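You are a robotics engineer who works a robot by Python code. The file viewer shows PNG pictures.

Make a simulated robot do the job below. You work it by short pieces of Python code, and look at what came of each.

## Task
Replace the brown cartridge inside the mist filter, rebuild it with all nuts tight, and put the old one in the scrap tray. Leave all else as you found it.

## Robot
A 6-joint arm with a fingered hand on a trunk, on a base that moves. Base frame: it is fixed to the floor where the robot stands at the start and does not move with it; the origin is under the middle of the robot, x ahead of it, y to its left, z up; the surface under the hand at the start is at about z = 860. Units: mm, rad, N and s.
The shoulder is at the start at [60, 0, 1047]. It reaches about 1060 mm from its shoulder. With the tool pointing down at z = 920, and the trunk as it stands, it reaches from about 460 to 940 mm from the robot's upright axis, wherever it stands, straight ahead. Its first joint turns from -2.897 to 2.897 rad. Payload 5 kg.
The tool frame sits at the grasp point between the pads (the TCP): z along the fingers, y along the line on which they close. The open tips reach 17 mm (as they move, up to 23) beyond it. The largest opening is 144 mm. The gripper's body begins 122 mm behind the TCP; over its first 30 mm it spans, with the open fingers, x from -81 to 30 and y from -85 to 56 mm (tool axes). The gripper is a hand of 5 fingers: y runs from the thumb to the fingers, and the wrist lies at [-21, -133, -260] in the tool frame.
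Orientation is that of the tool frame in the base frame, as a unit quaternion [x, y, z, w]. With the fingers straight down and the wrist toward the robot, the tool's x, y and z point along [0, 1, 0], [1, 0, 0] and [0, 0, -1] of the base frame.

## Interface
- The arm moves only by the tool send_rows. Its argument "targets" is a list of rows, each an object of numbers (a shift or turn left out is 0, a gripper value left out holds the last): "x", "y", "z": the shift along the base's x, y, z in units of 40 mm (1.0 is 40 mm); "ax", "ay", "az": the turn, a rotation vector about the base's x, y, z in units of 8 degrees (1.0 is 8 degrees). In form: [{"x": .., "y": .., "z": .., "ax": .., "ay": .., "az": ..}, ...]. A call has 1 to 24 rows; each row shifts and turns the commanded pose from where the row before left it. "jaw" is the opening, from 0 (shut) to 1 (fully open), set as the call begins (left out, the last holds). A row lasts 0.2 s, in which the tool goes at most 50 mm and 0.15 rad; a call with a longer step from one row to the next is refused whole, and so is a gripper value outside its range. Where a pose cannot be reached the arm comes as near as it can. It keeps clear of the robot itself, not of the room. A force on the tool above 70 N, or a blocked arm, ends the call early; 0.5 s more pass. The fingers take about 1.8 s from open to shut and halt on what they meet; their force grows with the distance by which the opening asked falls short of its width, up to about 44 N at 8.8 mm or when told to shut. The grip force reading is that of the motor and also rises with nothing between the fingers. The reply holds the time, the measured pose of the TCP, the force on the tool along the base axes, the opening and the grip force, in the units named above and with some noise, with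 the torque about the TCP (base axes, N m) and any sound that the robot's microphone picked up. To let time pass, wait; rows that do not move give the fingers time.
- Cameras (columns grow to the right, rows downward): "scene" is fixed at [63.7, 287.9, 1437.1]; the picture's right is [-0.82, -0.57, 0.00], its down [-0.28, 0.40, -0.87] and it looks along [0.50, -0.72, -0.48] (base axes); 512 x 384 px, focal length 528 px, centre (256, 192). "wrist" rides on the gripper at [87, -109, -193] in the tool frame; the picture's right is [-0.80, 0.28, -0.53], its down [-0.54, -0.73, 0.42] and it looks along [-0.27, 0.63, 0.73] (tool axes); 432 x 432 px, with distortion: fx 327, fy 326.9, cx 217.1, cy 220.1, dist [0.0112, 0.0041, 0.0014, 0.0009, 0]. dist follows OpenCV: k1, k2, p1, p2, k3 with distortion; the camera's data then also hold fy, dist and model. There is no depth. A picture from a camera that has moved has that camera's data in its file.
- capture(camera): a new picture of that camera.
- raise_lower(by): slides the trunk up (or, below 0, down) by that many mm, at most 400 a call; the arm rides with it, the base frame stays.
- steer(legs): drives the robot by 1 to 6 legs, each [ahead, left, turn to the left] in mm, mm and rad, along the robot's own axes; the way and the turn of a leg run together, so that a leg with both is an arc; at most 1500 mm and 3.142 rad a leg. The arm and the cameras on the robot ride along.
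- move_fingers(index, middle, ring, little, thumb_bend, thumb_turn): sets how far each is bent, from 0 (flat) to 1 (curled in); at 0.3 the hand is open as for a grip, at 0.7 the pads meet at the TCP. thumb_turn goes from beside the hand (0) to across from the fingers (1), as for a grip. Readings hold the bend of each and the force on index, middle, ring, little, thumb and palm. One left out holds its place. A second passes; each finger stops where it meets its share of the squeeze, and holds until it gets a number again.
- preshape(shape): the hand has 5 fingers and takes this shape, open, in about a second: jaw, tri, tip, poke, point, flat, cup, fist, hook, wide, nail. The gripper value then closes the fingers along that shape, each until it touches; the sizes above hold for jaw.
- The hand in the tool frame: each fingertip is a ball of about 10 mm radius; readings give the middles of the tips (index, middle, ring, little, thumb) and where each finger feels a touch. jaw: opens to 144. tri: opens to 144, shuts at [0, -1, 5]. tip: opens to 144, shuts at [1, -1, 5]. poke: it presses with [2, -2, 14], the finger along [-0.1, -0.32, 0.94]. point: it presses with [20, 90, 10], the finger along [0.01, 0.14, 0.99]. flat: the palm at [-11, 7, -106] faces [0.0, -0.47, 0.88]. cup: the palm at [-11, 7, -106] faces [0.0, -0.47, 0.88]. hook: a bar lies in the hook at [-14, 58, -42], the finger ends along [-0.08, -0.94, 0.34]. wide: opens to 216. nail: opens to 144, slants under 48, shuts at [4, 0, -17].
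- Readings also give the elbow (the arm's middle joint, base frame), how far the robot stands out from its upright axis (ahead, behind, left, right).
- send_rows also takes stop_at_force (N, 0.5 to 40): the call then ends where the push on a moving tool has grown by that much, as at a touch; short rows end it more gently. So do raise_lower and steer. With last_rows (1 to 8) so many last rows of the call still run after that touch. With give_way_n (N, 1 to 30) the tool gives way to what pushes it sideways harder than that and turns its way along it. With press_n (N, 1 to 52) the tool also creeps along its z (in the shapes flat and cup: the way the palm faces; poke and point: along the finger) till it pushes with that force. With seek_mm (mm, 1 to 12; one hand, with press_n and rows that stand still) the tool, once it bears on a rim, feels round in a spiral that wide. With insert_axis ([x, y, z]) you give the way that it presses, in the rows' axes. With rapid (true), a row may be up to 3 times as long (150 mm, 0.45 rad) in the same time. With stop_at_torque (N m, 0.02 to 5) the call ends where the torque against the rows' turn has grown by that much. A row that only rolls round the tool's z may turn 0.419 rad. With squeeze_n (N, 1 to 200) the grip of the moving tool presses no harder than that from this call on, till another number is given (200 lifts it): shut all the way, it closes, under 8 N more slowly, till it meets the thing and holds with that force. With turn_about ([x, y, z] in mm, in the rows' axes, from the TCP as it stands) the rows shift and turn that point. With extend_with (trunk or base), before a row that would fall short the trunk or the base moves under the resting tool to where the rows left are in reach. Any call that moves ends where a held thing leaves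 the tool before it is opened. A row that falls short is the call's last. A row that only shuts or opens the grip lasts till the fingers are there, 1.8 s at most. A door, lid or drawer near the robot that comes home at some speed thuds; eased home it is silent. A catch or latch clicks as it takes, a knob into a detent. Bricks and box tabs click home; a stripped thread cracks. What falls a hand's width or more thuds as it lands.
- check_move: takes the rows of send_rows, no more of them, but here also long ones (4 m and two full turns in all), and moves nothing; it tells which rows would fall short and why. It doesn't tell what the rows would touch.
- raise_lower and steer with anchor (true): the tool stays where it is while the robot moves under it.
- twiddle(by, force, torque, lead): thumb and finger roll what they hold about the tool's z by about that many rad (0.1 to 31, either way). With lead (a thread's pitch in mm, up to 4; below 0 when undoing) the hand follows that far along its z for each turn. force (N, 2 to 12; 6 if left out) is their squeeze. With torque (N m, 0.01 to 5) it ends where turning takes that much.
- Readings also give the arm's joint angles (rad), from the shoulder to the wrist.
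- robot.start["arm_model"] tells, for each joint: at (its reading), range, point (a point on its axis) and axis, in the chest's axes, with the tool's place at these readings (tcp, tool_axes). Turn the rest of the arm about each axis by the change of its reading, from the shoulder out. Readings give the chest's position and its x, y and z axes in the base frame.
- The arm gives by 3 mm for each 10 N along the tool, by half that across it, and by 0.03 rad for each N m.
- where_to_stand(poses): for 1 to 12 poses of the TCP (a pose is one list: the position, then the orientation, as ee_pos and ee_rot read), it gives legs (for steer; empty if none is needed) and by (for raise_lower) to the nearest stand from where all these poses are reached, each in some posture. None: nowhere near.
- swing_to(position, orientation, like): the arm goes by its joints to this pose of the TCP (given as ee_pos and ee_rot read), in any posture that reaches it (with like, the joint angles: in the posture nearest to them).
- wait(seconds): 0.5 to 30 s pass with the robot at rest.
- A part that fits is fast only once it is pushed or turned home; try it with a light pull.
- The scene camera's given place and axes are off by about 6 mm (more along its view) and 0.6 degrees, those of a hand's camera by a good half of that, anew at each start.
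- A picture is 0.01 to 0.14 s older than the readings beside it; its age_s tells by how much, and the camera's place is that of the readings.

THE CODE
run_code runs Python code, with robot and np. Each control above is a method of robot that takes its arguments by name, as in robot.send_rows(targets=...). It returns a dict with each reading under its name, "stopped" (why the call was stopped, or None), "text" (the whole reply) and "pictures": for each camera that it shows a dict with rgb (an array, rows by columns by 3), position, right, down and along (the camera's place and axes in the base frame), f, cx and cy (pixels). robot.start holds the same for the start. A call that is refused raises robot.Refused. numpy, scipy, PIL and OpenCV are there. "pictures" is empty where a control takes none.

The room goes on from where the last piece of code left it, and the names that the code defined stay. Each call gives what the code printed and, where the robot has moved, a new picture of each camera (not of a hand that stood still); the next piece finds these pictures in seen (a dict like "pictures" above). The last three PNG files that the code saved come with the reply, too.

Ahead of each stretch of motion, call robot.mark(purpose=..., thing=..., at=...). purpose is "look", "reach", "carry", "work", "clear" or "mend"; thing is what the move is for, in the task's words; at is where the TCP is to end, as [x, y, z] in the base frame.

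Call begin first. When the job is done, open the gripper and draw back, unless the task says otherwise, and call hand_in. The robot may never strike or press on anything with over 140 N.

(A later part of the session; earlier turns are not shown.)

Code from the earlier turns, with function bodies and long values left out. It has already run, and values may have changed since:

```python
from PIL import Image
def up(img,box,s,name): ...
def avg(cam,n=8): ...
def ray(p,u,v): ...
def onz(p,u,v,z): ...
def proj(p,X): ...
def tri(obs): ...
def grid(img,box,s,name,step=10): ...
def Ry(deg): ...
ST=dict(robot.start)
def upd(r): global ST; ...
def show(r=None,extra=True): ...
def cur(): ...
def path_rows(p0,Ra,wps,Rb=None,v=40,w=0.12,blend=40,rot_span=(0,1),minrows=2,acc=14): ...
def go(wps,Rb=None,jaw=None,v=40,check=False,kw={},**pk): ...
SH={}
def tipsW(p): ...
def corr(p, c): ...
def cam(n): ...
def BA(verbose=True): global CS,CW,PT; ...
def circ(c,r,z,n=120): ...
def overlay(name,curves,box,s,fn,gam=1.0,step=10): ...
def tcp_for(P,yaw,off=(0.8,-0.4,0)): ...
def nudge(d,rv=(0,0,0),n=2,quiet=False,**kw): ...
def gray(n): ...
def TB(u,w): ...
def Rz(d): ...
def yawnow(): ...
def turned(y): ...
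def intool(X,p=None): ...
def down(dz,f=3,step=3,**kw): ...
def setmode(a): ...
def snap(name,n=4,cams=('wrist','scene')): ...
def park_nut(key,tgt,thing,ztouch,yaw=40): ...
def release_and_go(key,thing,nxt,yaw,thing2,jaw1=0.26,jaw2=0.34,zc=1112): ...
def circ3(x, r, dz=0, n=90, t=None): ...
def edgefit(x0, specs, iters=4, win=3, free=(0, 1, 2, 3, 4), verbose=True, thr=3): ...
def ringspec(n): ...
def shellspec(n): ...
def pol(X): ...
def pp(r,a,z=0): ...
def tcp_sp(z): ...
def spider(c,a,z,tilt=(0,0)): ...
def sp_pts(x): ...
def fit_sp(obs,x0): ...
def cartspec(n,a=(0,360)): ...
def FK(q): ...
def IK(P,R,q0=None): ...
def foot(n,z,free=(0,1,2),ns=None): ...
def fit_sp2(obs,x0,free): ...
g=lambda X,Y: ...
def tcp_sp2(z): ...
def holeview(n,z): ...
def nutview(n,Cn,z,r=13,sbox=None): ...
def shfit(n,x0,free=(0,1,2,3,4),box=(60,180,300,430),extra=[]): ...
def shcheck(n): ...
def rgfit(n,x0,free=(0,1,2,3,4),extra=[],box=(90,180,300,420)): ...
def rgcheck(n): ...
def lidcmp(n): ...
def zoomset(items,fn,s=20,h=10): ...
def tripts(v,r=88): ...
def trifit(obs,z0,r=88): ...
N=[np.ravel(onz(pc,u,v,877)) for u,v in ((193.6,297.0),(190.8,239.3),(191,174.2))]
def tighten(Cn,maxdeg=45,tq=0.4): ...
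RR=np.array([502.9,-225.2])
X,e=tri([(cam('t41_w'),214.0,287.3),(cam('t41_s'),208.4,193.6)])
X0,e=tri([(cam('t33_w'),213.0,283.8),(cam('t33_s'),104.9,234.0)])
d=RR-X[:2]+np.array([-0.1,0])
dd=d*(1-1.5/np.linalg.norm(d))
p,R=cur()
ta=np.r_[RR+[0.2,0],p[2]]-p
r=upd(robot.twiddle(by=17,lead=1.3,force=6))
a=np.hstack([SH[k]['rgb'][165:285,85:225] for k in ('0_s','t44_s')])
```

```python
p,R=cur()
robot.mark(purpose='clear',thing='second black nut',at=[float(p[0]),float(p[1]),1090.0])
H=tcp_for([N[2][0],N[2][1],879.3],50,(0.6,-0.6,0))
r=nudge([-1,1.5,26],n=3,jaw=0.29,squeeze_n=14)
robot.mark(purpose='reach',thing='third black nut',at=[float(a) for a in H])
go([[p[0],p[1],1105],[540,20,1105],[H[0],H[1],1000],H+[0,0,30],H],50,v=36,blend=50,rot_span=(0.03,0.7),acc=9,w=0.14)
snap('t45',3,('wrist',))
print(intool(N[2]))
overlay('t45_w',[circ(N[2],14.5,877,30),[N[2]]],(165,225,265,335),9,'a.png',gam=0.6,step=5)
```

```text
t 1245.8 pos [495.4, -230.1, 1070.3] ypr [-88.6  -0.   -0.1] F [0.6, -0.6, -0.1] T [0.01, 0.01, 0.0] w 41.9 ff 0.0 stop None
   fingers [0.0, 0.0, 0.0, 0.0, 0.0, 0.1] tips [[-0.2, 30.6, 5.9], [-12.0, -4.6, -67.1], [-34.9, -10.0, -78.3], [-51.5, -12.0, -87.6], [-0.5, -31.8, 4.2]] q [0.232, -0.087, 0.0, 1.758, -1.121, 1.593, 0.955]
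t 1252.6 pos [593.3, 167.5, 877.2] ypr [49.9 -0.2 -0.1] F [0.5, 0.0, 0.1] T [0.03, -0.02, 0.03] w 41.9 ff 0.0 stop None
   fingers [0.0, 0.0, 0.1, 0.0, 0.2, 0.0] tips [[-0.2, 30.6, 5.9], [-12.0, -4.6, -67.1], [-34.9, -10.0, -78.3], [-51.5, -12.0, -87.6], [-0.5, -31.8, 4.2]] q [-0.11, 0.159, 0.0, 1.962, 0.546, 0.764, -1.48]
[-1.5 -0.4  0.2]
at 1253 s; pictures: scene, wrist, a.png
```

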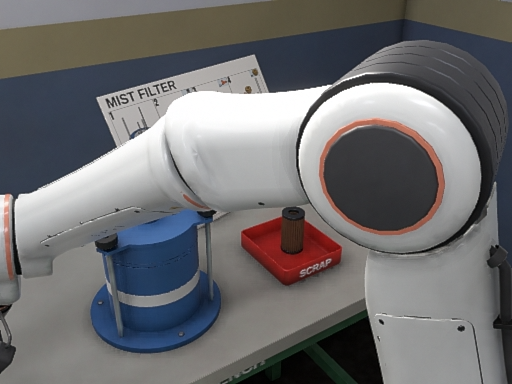

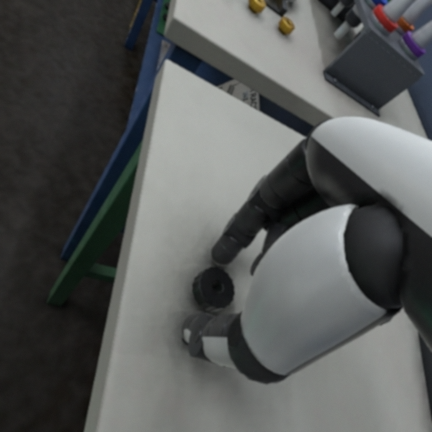

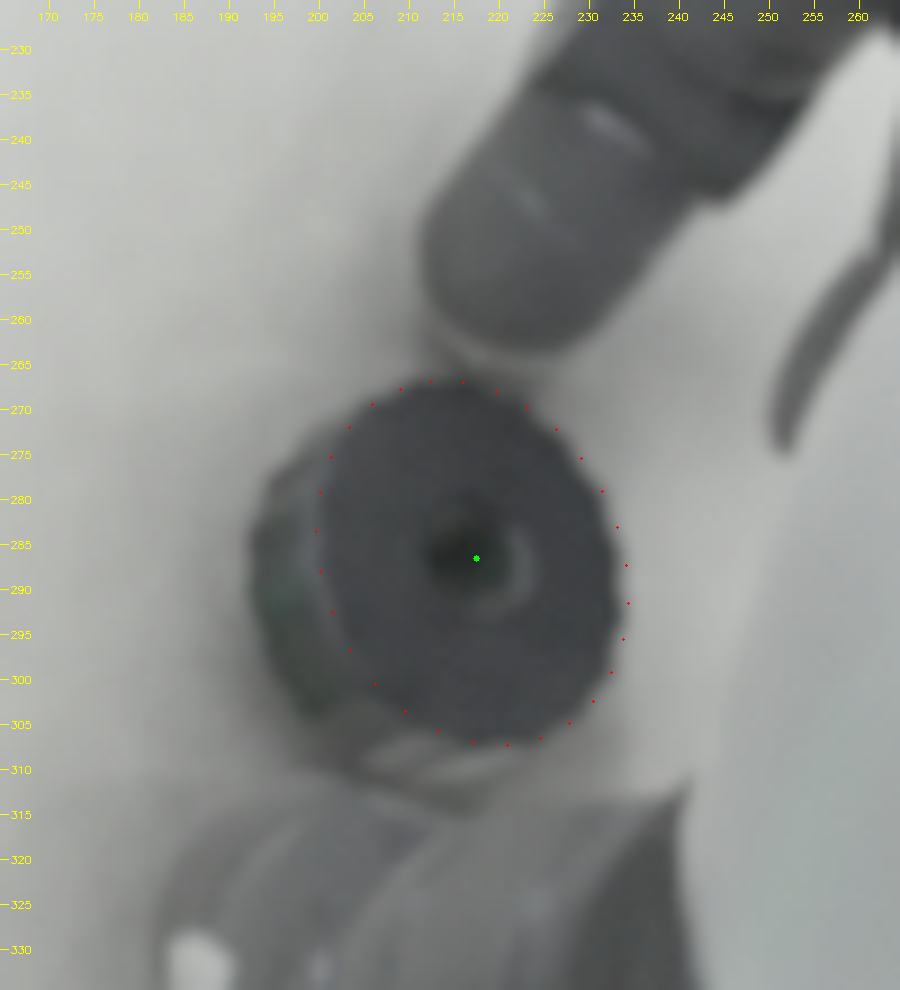

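```python
d=cur()[1].apply([-0.6,0,-0.8])
r=nudge(d,n=1,jaw=0.0,squeeze_n=14); print(r['touch'])
p,R=cur()
RB=np.array([654.0,-204.4])
H=tcp_for([RB[0],RB[1],1066.0],35,(0.3,-1.0,0))
robot.mark(purpose='carry',thing='third black nut',at=[float(H[0]),float(H[1]),1052.5])
go([[p[0],p[1],1092],[H[0],H[1],1092],H],35,v=36,blend=50,acc=10)
snap('t46',4)
nutview('t46',np.r_[RB,1043.5],ST['ee_pos'][2]-1,r=14.5)
```

```text
t 1253.2 pos [593.6, 167.2, 878.6] ypr [49.9 -0.3  0. ] F [-1.2, 0.4, 1.2] T [0.01, 0.01, 0.0] w 32.7 ff 0.1 stop None
   fingers [0.1, 0.0, 0.0, 0.1, 0.1, 0.0] tips [[-0.4, 27.7, 6.5], [-12.1, -5.7, -67.2], [-34.9, -10.0, -78.3], [-51.5, -12.0, -87.6], [-0.1, -25.9, 3.6]] q [-0.108, 0.159, 0.0, 1.962, 0.546, 0.766, -1.482]
Traceback (most recent call last):
  File "code164", line 2, in <module>
    r=nudge(d,n=1,jaw=0.0,squeeze_n=14); print(r['touch'])
                                               ~^^^^^^^^^
KeyError: 'touch'
at 1253 s; pictures: scene, wrist
```

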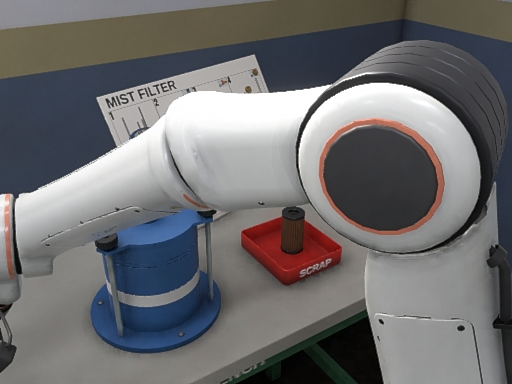

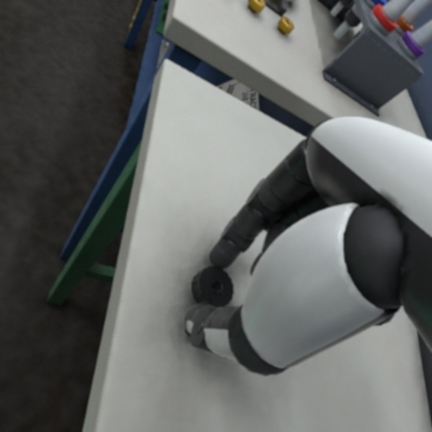

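```python
r=nudge([0,0,0],n=2); print(r.get('touch'))
assert min(r['finger forces'][0],r['finger forces'][4])>6
p,R=cur()
RB=np.array([654.0,-204.4])
H=tcp_for([RB[0],RB[1],1066.0],35,(0.3,-1.0,0))
robot.mark(purpose='carry',thing='third black nut',at=[float(H[0]),float(H[1]),1052.5])
go([[p[0],p[1],1092],[H[0],H[1],1092],H],35,v=36,blend=50,acc=10)
snap('t46',4)
nutview('t46',np.r_[RB,1043.5],ST['ee_pos'][2]-1,r=14.5)
```

```text
t 1254.1 pos [593.6, 167.2, 878.7] ypr [49.9 -0.3  0. ] F [0.2, 0.4, 0.1] T [-0.03, 0.01, -0.04] w 26.1 ff 14.1 stop None
   fingers [11.8, 0.0, 0.0, 0.1, 11.7, 0.1] tips [[-0.5, 22.4, 4.9], [-12.0, -5.4, -74.2], [-35.2, -9.5, -83.7], [-50.6, -9.9, -92.6], [-0.3, -21.7, 3.6]] q [-0.108, 0.159, 0.0, 1.962, 0.546, 0.766, -1.482]
[[0.2, 14.5, 5.1], None, None, None, [0.1, -13.2, 3.9]]
t 1259.2 pos [655.6, -204.9, 1065.4] ypr [35.5  0.  -0. ] F [-0.6, 0.1, 0.1] T [-0.01, -0.01, 0.01] w 26.0 ff 13.8 stop None
   fingers [11.4, 0.0, 0.0, 0.0, 11.3, 0.0] tips [[-0.5, 22.4, 4.9], [-12.0, -2.8, -83.0], [-35.7, -6.4, -92.9], [-53.4, -7.6, -100.0], [-0.3, -21.7, 3.6]] q [0.541, 0.391, 0.0, 1.182, 0.138, 1.583, -1.705]
at 1259 s; pictures: scene, wrist, a.png, b.png
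```

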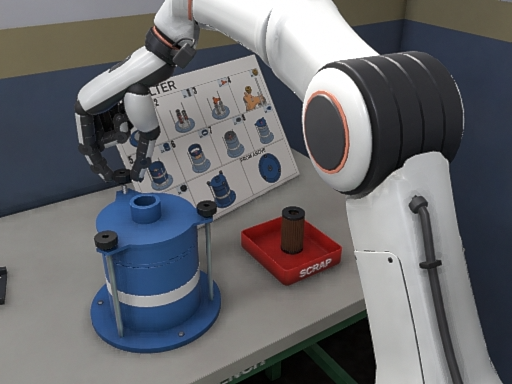

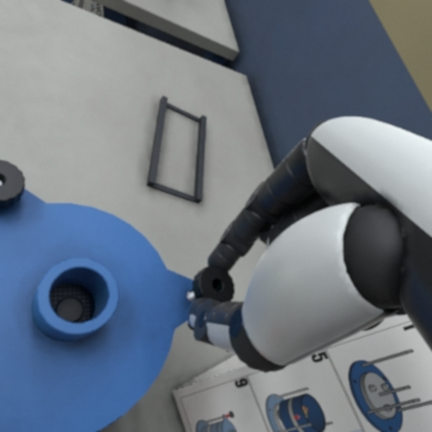

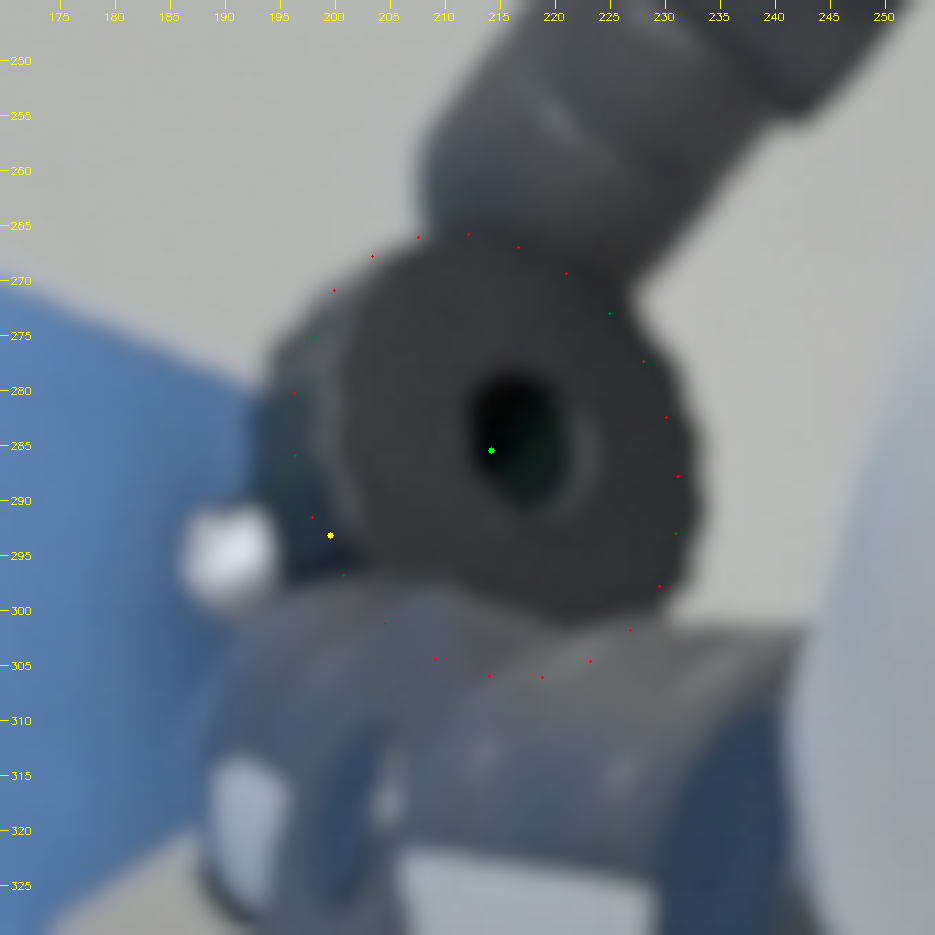

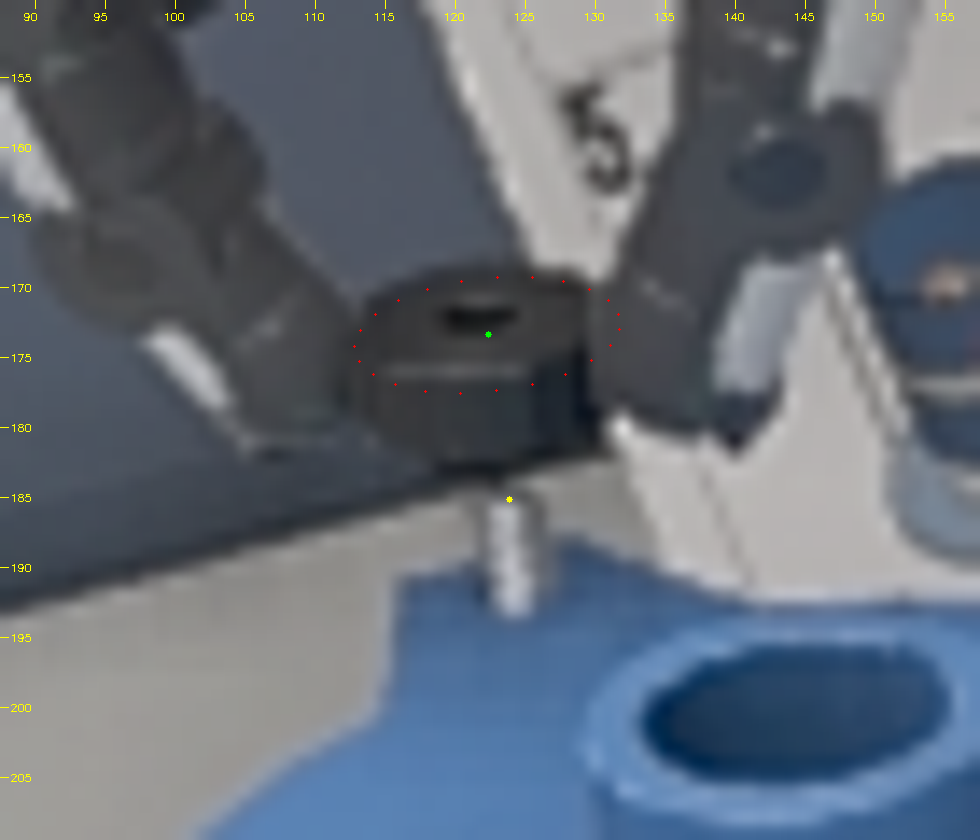

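```python
X,e=tri([(cam('t46_w'),216.8,284.7),(cam('t46_s'),121.7,172.3)]); print(X,e)
print('rod base seen',np.ravel(onz(cam('t46_w'),190.3,295.8,1031)), 'rod tip',tri([(cam('t28_w'),*proj(cam('t28_w'),np.array([[654,-204.4,1043.5]]))[0]),(cam('t12_s'),124.2,184.9)]))
d=RB+np.array([-0.3,0])-X[:2]; print(d)
dd=d*max(0.4,(1-1.0/np.linalg.norm(d)))
r=nudge([dd[0],dd[1],-1.0],n=2)
snap('t47',4)
nutview('t47',np.r_[RB,1043.5],ST['ee_pos'][2]-0.5,r=14.5)
```

```text
[ 655.6 -204.8 1065.6] [0.1, 0.1]
rod base seen [ 653.6 -202.8 1031. ] rod tip (array([ 653.1, -204.3, 1044.3]), [0.0, 0.0])
[-1.9  0.4]
t 1260.0 pos [654.5, -206.0, 1065.9] ypr [35.5  0.  -0. ] F [0.0, -0.2, -0.6] T [0.01, 0.01, -0.01] w 26.0 ff 14.0 stop None
   fingers [11.4, 0.1, 0.0, 0.0, 11.4, 0.0] tips [[-0.5, 22.4, 4.9], [-12.0, -2.8, -83.0], [-35.7, -6.4, -92.9], [-53.4, -7.6, -100.0], [-0.3, -21.7, 3.6]] q [0.543, 0.389, 0.0, 1.185, 0.138, 1.583, -1.709]
at 1260 s; pictures: scene, wrist, a.png, b.png
```

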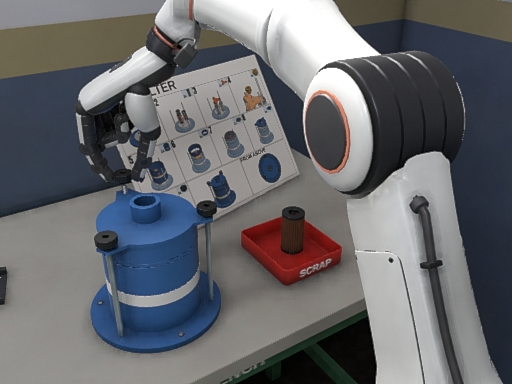

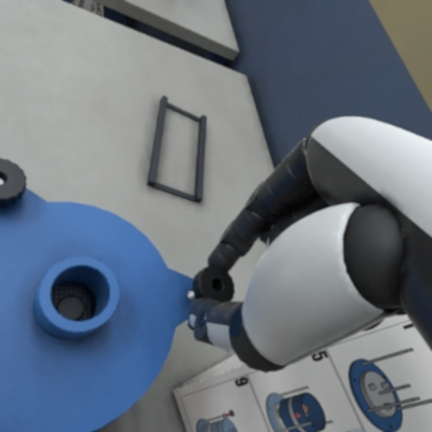

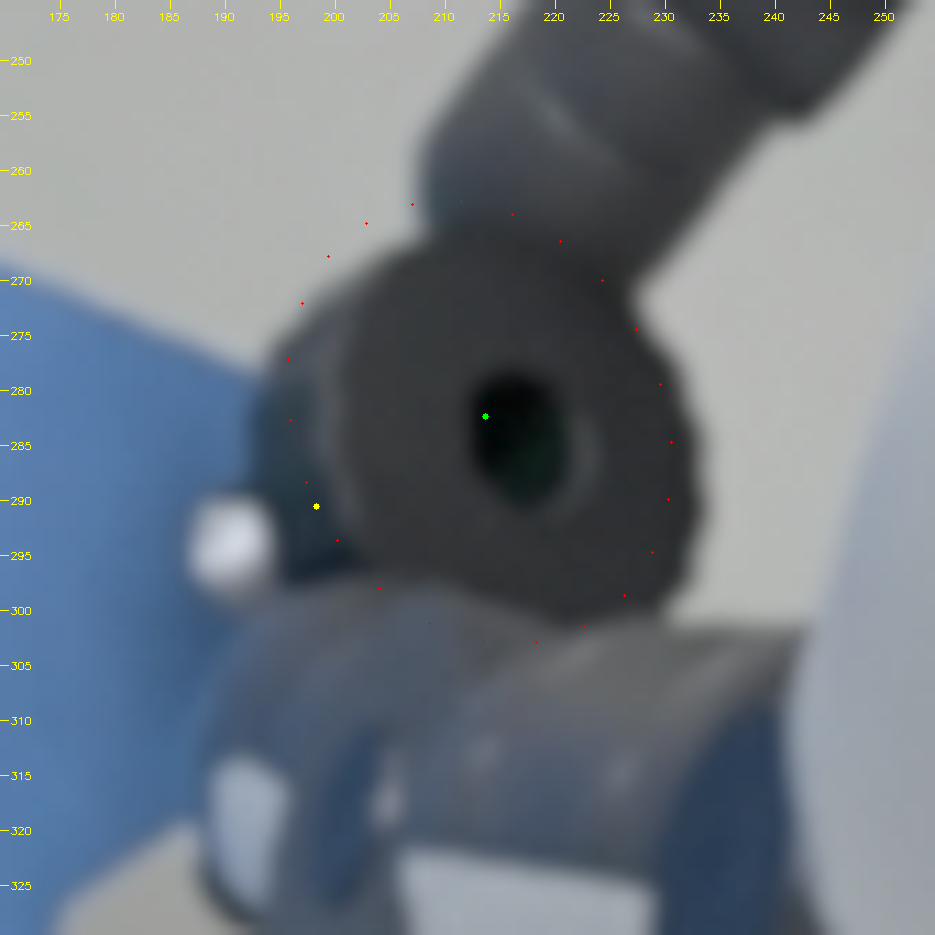

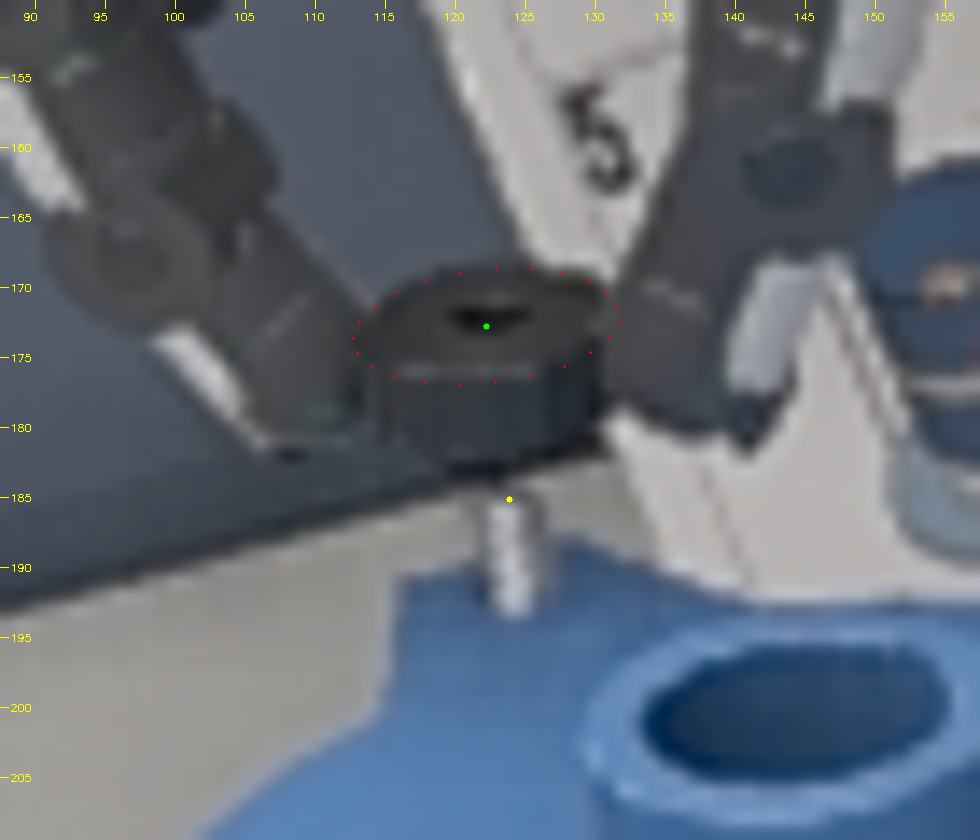

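```python
X,e=tri([(cam('t47_w'),216.8,284.7),(cam('t47_s'),122.3,172.2)]); print(X,e)
d=np.array([653.7,-204.2])-X[:2]; print(d)
dd=d*0.55
r=nudge([dd[0],dd[1],-2.0],n=2)
snap('t48',4)
nutview('t48',np.r_[RB,1043.5],ST['ee_pos'][2],r=14.5)
```

```text
[ 656.4 -206.8 1064.6] [0.3, 0.3]
[-2.7  2.6]
t 1260.6 pos [654.0, -205.2, 1063.1] ypr [35.5  0.  -0. ] F [0.2, 0.3, -0.3] T [0.01, -0.01, -0.01] w 26.0 ff 14.2 stop None
   fingers [11.5, 0.0, 0.0, 0.1, 11.4, 0.0] tips [[-0.5, 22.4, 4.9], [-12.0, -2.8, -83.0], [-35.7, -6.4, -92.9], [-53.4, -7.6, -100.0], [-0.3, -21.7, 3.6]] q [0.543, 0.384, 0.0, 1.197, 0.141, 1.574, -1.709]
at 1261 s; pictures: scene, wrist, a.png, b.png
```

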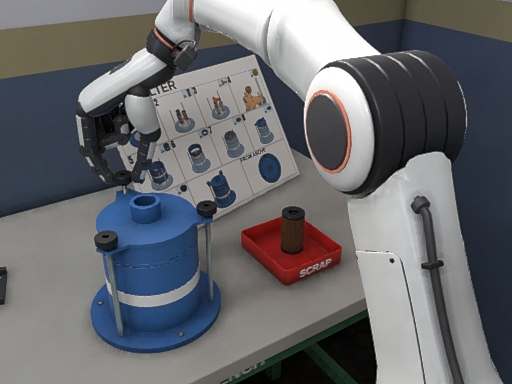

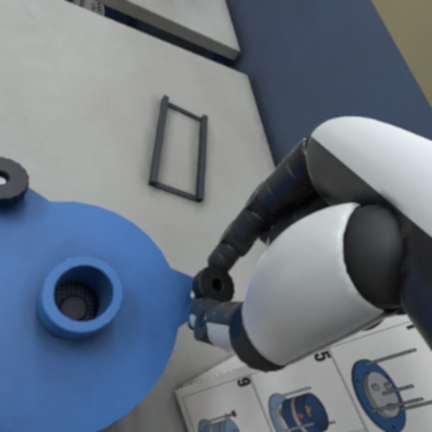

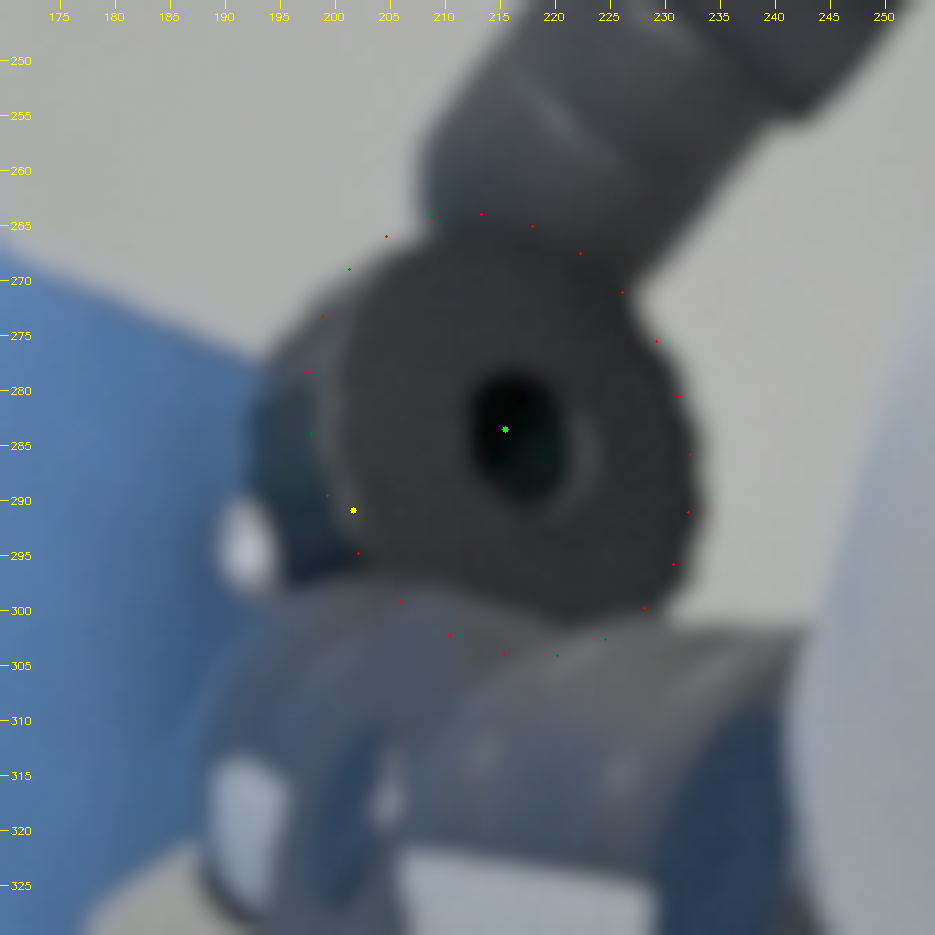

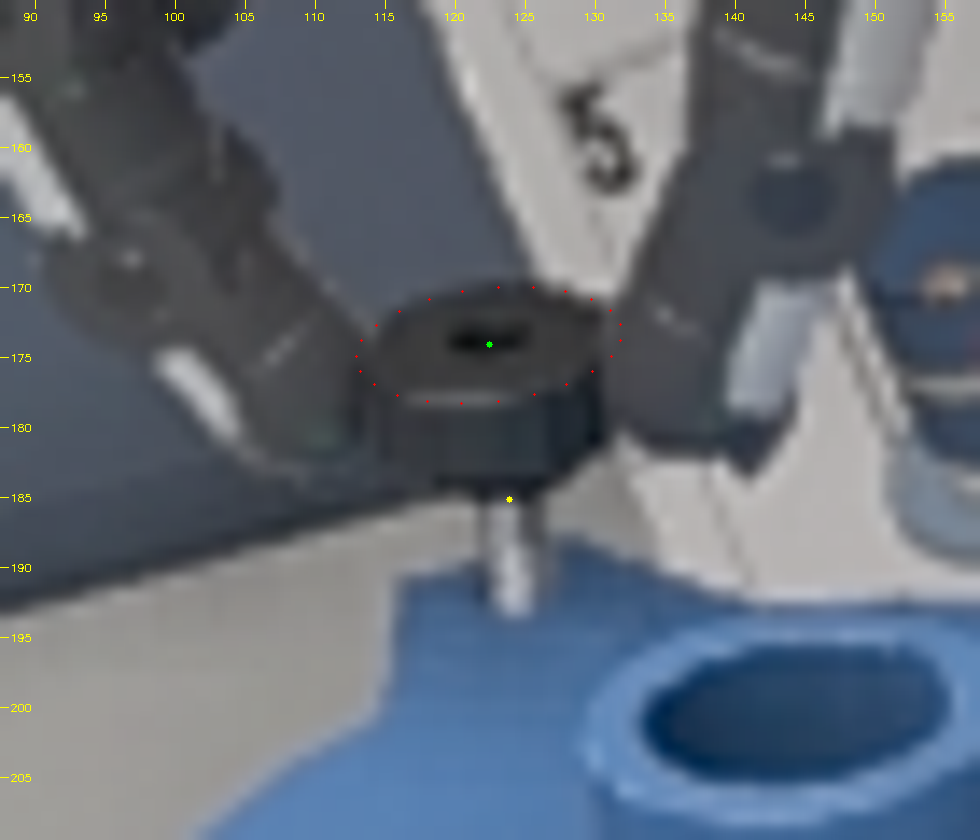

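```python
r=robot.send_rows(targets=[dict(x=-0.8/40,y=0.8/40,z=-0.5/40)]+[dict(z=-2.0/40)]*8,stop_at_force=3); upd(r); show(r)
snap('t49',3)
nutview('t49',np.r_[RB,1043.5],1051,r=14.5)
```

```text
t 1262.8 pos [652.8, -204.7, 1052.1] ypr [35.4 -0.1  0.1] F [3.3, -2.0, 1.2] T [0.02, -0.06, -0.01] w 25.1 ff 14.3 stop stopped in row 8: the force on the tool changed by as much as was asked; the commanded pose now lies on the row's line, as far along as the tool got
   fingers [12.7, 0.0, 0.0, 0.1, 12.0, 0.0] tips [[-0.5, 22.4, 4.9], [-12.0, -2.8, -83.0], [-35.7, -6.4, -92.9], [-53.4, -7.6, -100.0], [-1.1, -22.0, 4.0]] q [0.543, 0.377, 0.0, 1.234, 0.161, 1.541, -1.714]
at 1263 s; pictures: scene, wrist, a.png, b.png
```

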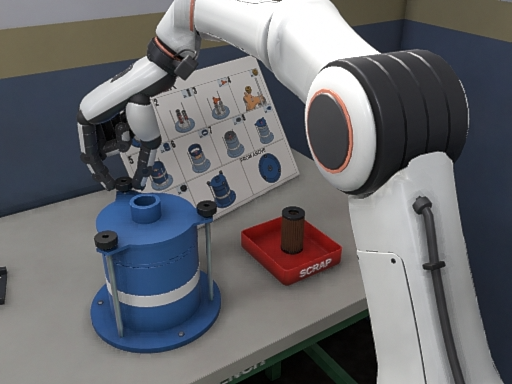

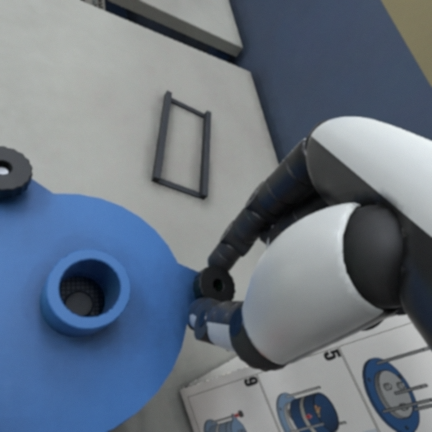

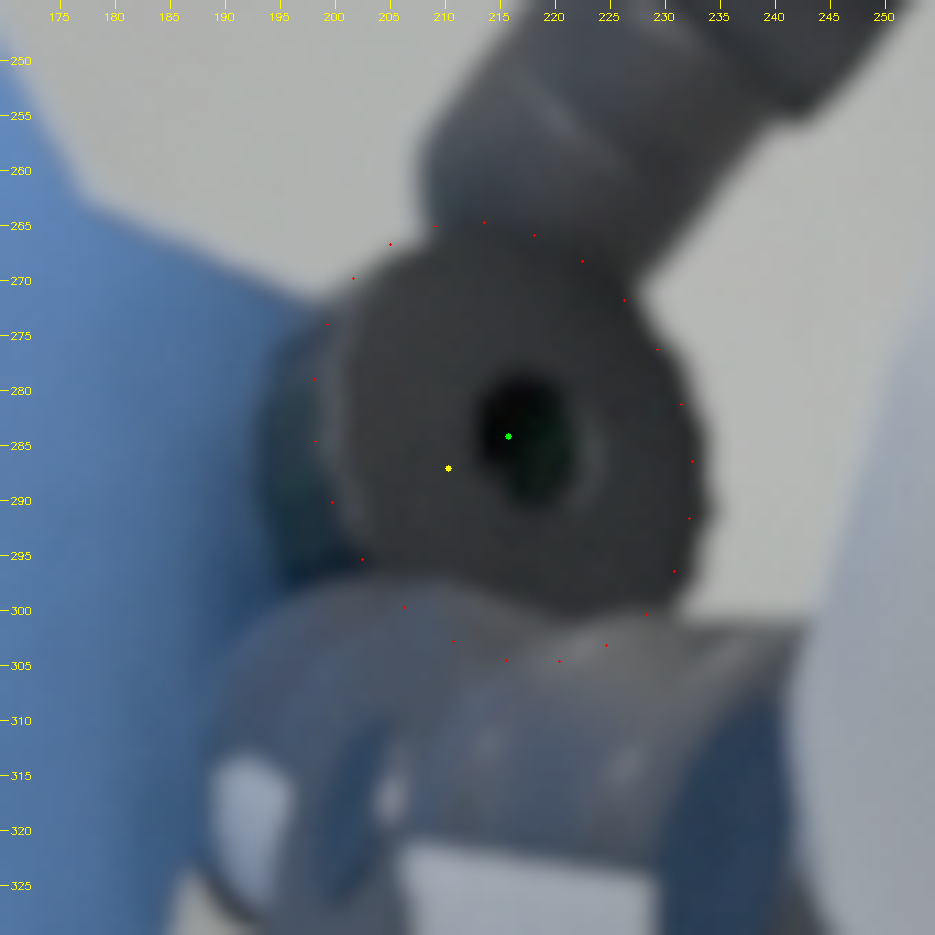

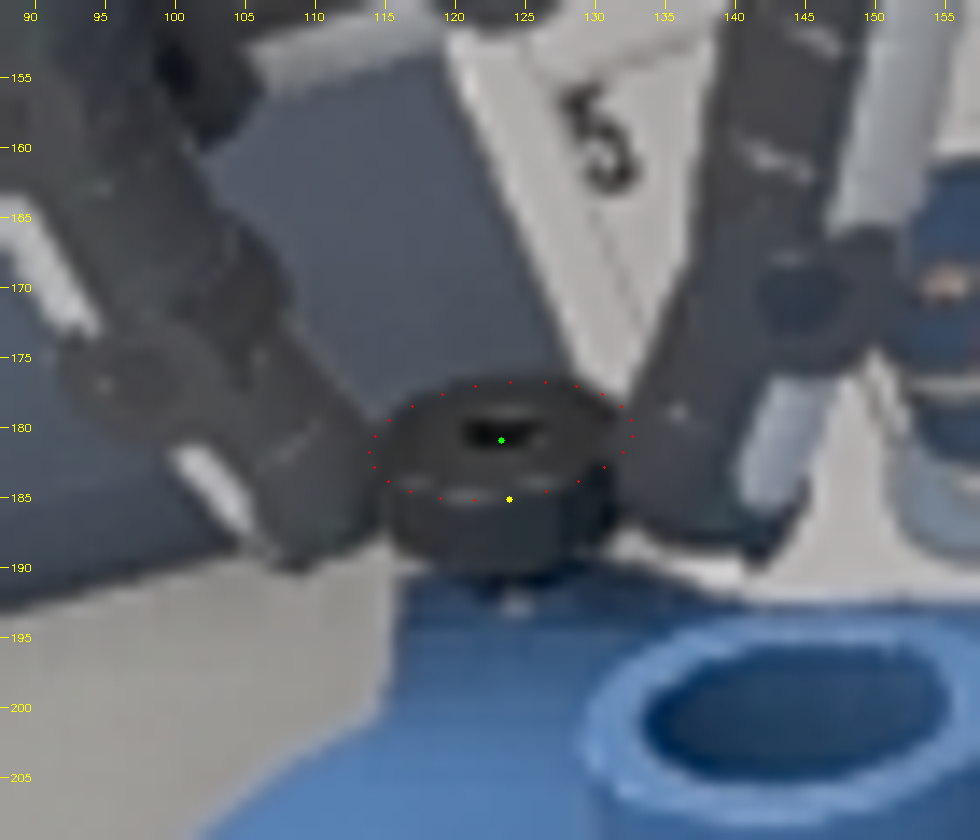

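```python
p,R=cur()
robot.mark(purpose='work',thing='third black nut',at=[float(p[0]),float(p[1]),1049.0])
r=nudge([0.7,-0.4,0],rv=(0,0,-30),n=5,press_n=3,stop_at_torque=0.25)
r=upd(robot.twiddle(by=12.5,lead=1.3,force=6)); show(r); print(r['text'][-160:])
snap('t50',4)
nutview('t50',np.r_[RB,1043.5],1047.5,r=14.5)
a=np.hstack([SH[k]['rgb'][165:285,85:225] for k in ('0_s','t50_s')]); Image.fromarray(a).resize((1960,840),Image.LANCZOS).save('c.png')
```

```text
t 1264.3 pos [653.3, -202.0, 1051.1] ypr [5.1 0.2 0.3] F [2.1, 0.1, 2.3] T [-0.02, -0.06, 0.04] w 25.1 ff 13.9 stop None
   fingers [13.6, 0.0, 0.0, 0.0, 12.0, 0.1] tips [[-0.6, 22.6, 5.5], [-12.0, -2.8, -83.0], [-35.7, -6.4, -92.9], [-53.4, -7.6, -100.0], [-0.7, -21.3, 3.7]] q [0.475, 0.195, 0.0, 1.477, 0.112, 1.108, -1.016]
t 1300.3 pos [651.7, -204.4, 1048.6] ypr [5.  0.2 0.2] F [-0.6, 0.4, 0.9] T [0.03, 0.01, 0.01] w 31.5 ff 0.0 stop None
   fingers [0.0, 0.0, 0.0, 0.0, 0.3, 0.1] tips [[7.7, 26.0, 4.7], [-12.8, -4.1, -73.1], [-36.2, -8.1, -82.9], [-52.0, -10.2, -91.9], [-9.0, -22.5, 4.0]] q [0.475, 0.192, 0.0, 1.487, 0.112, 1.098, -1.016]
319.0, 319.0]
chest position: [0.8, 1.0, 976.0]
chest axes: [[1.0, 0.0, -0.0009], [0.0, 1.0, 0.0001], [0.0009, -0.0001, 1.0]]
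fingers rolled: 12.514
strokes: 18
at 1300 s; pictures: scene, wrist, a.png, b.png, c.png
```

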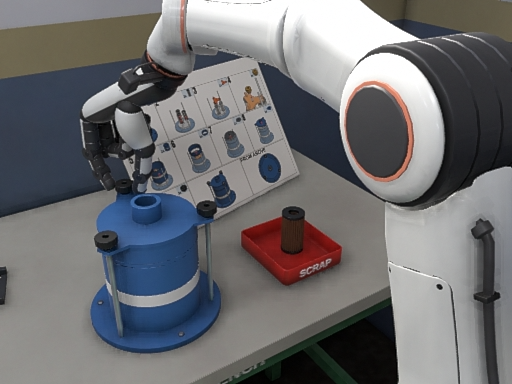

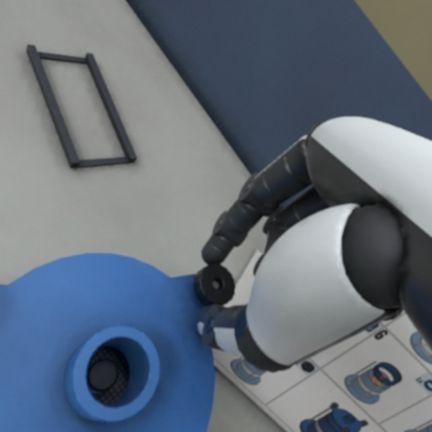

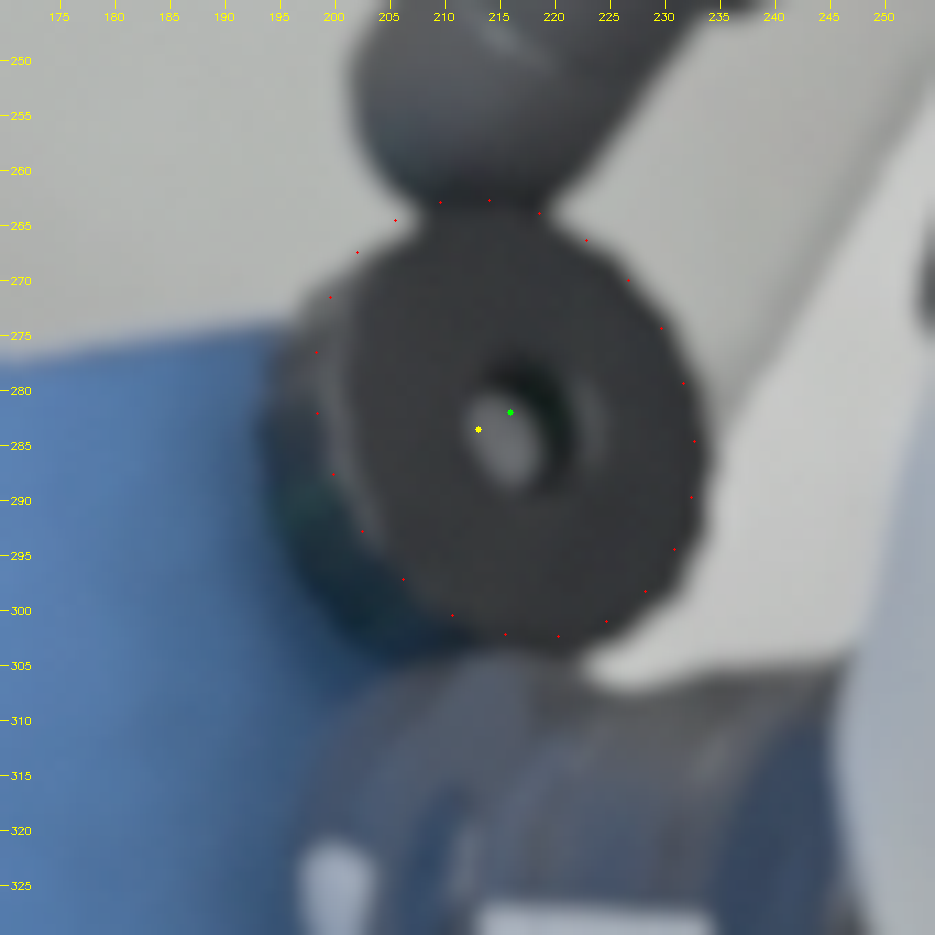

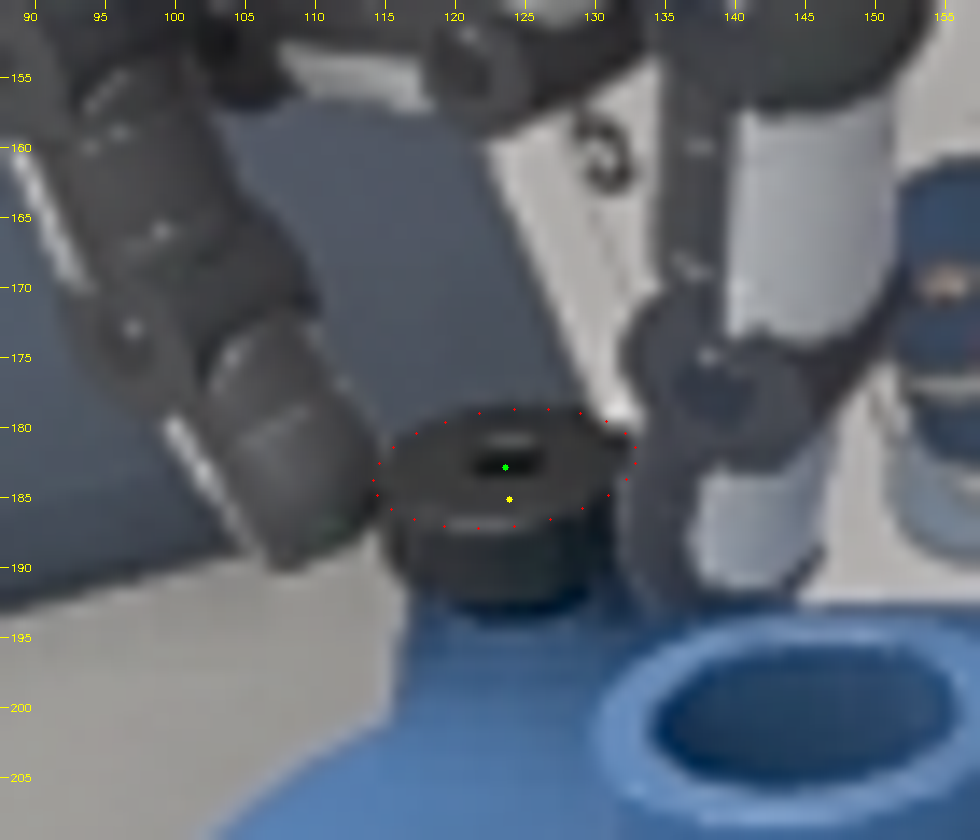

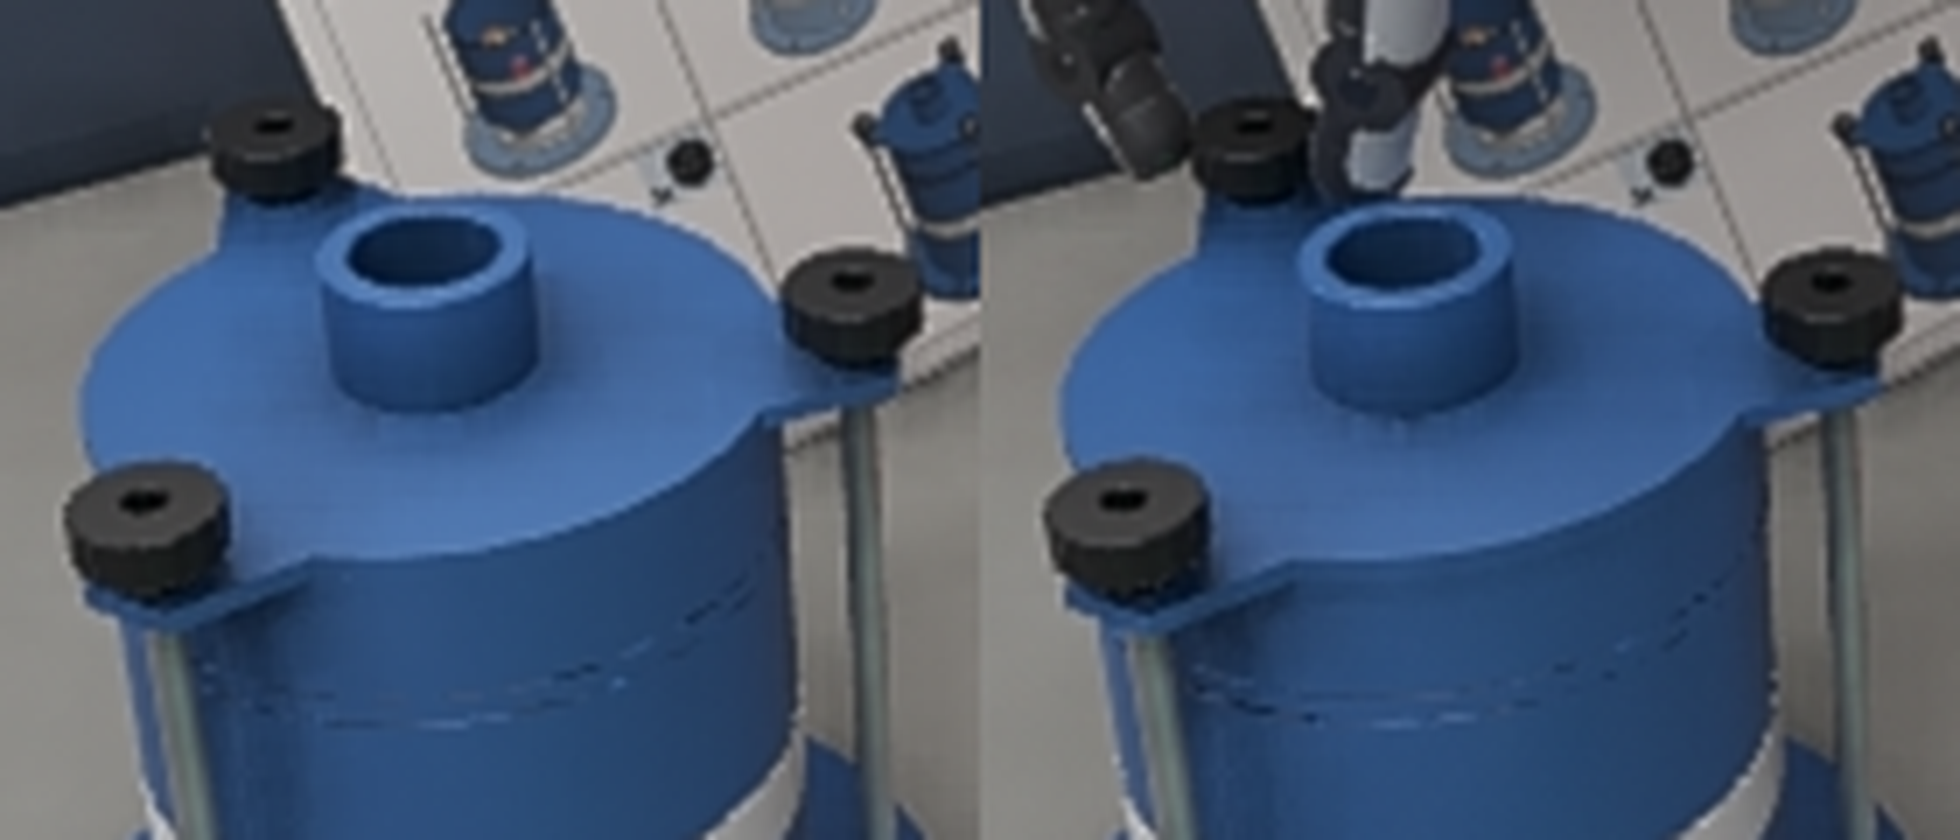

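```python
p,R=cur()
HB=tcp_for([654.6,-204.7,1049.5],45,(0,0.3,0))
robot.mark(purpose='reach',thing='third black nut',at=[float(a) for a in HB])
nudge([0,0,0],n=1,jaw=0.29,squeeze_n=14,quiet=True)
go([[p[0],p[1],1066],[HB[0],HB[1],1082]],45,v=12,blend=5,rot_span=(0.35,1.0))
r=upd(robot.preshape(shape='tri')); show(r)
p,R=cur(); d=HB-p
rows=[dict(x=float(d[0]/5/40),y=float(d[1]/5/40),z=-2.0/40)]*5+[dict(z=float((d[2]+10)/5/40))]*5
r=upd(robot.send_rows(targets=rows,jaw=0.3,squeeze_n=30)); show(r)
snap('t51',3)
nutview('t51',np.r_[RB,1043.5],1047.5,r=14.5)
print(intool(np.r_[654.6,-204.7,1047.5]))
```

```text
t 1303.7 pos [655.8, -204.3, 1082.0] ypr [45.1 -0.1  0.2] F [-0.3, 0.2, 0.0] T [-0.02, 0.03, 0.01] w 42.8 ff 0.0 stop None
   fingers [0.0, 0.0, 0.0, 0.0, 0.1, 0.0] tips [[0.3, 31.1, 6.2], [-12.9, -5.7, -66.9], [-36.1, -9.9, -78.7], [-50.7, -12.0, -87.9], [0.0, -33.1, 4.5]] q [0.55, 0.473, 0.0, 1.025, 0.073, 1.796, -1.899]
t 1304.6 pos [655.9, -204.3, 1082.1] ypr [45.  -0.1  0.3] F [0.2, -0.8, 0.6] T [-0.01, -0.01, 0.0] w 138.4 ff 0.1 stop None
   fingers [0.0, 0.0, 0.0, 0.0, 0.0, 0.0] tips [[11.6, 79.9, 6.2], [-13.6, 73.1, 6.7], [-36.1, -9.9, -78.7], [-50.7, -12.0, -87.9], [-0.3, -81.5, 3.1]] q [0.55, 0.475, 0.0, 1.023, 0.072, 1.798, -1.897]
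t 1307.0 pos [655.4, -205.6, 1048.7] ypr [44.8  0.   0.3] F [0.3, -0.2, -0.6] T [0.01, 0.0, -0.01] w 42.9 ff 0.1 stop None
   fingers [0.1, 0.0, 0.0, 0.0, 0.0, 0.0] tips [[11.9, 31.9, 6.5], [-12.7, 30.1, 5.5], [-36.1, -9.9, -78.7], [-52.1, -11.9, -88.2], [-0.2, -31.3, 3.4]] q [0.552, 0.457, 0.0, 1.127, 0.12, 1.703, -1.909]
[1.2 0.1 1.2]
at 1307 s; pictures: scene, wrist, a.png, b.png
```

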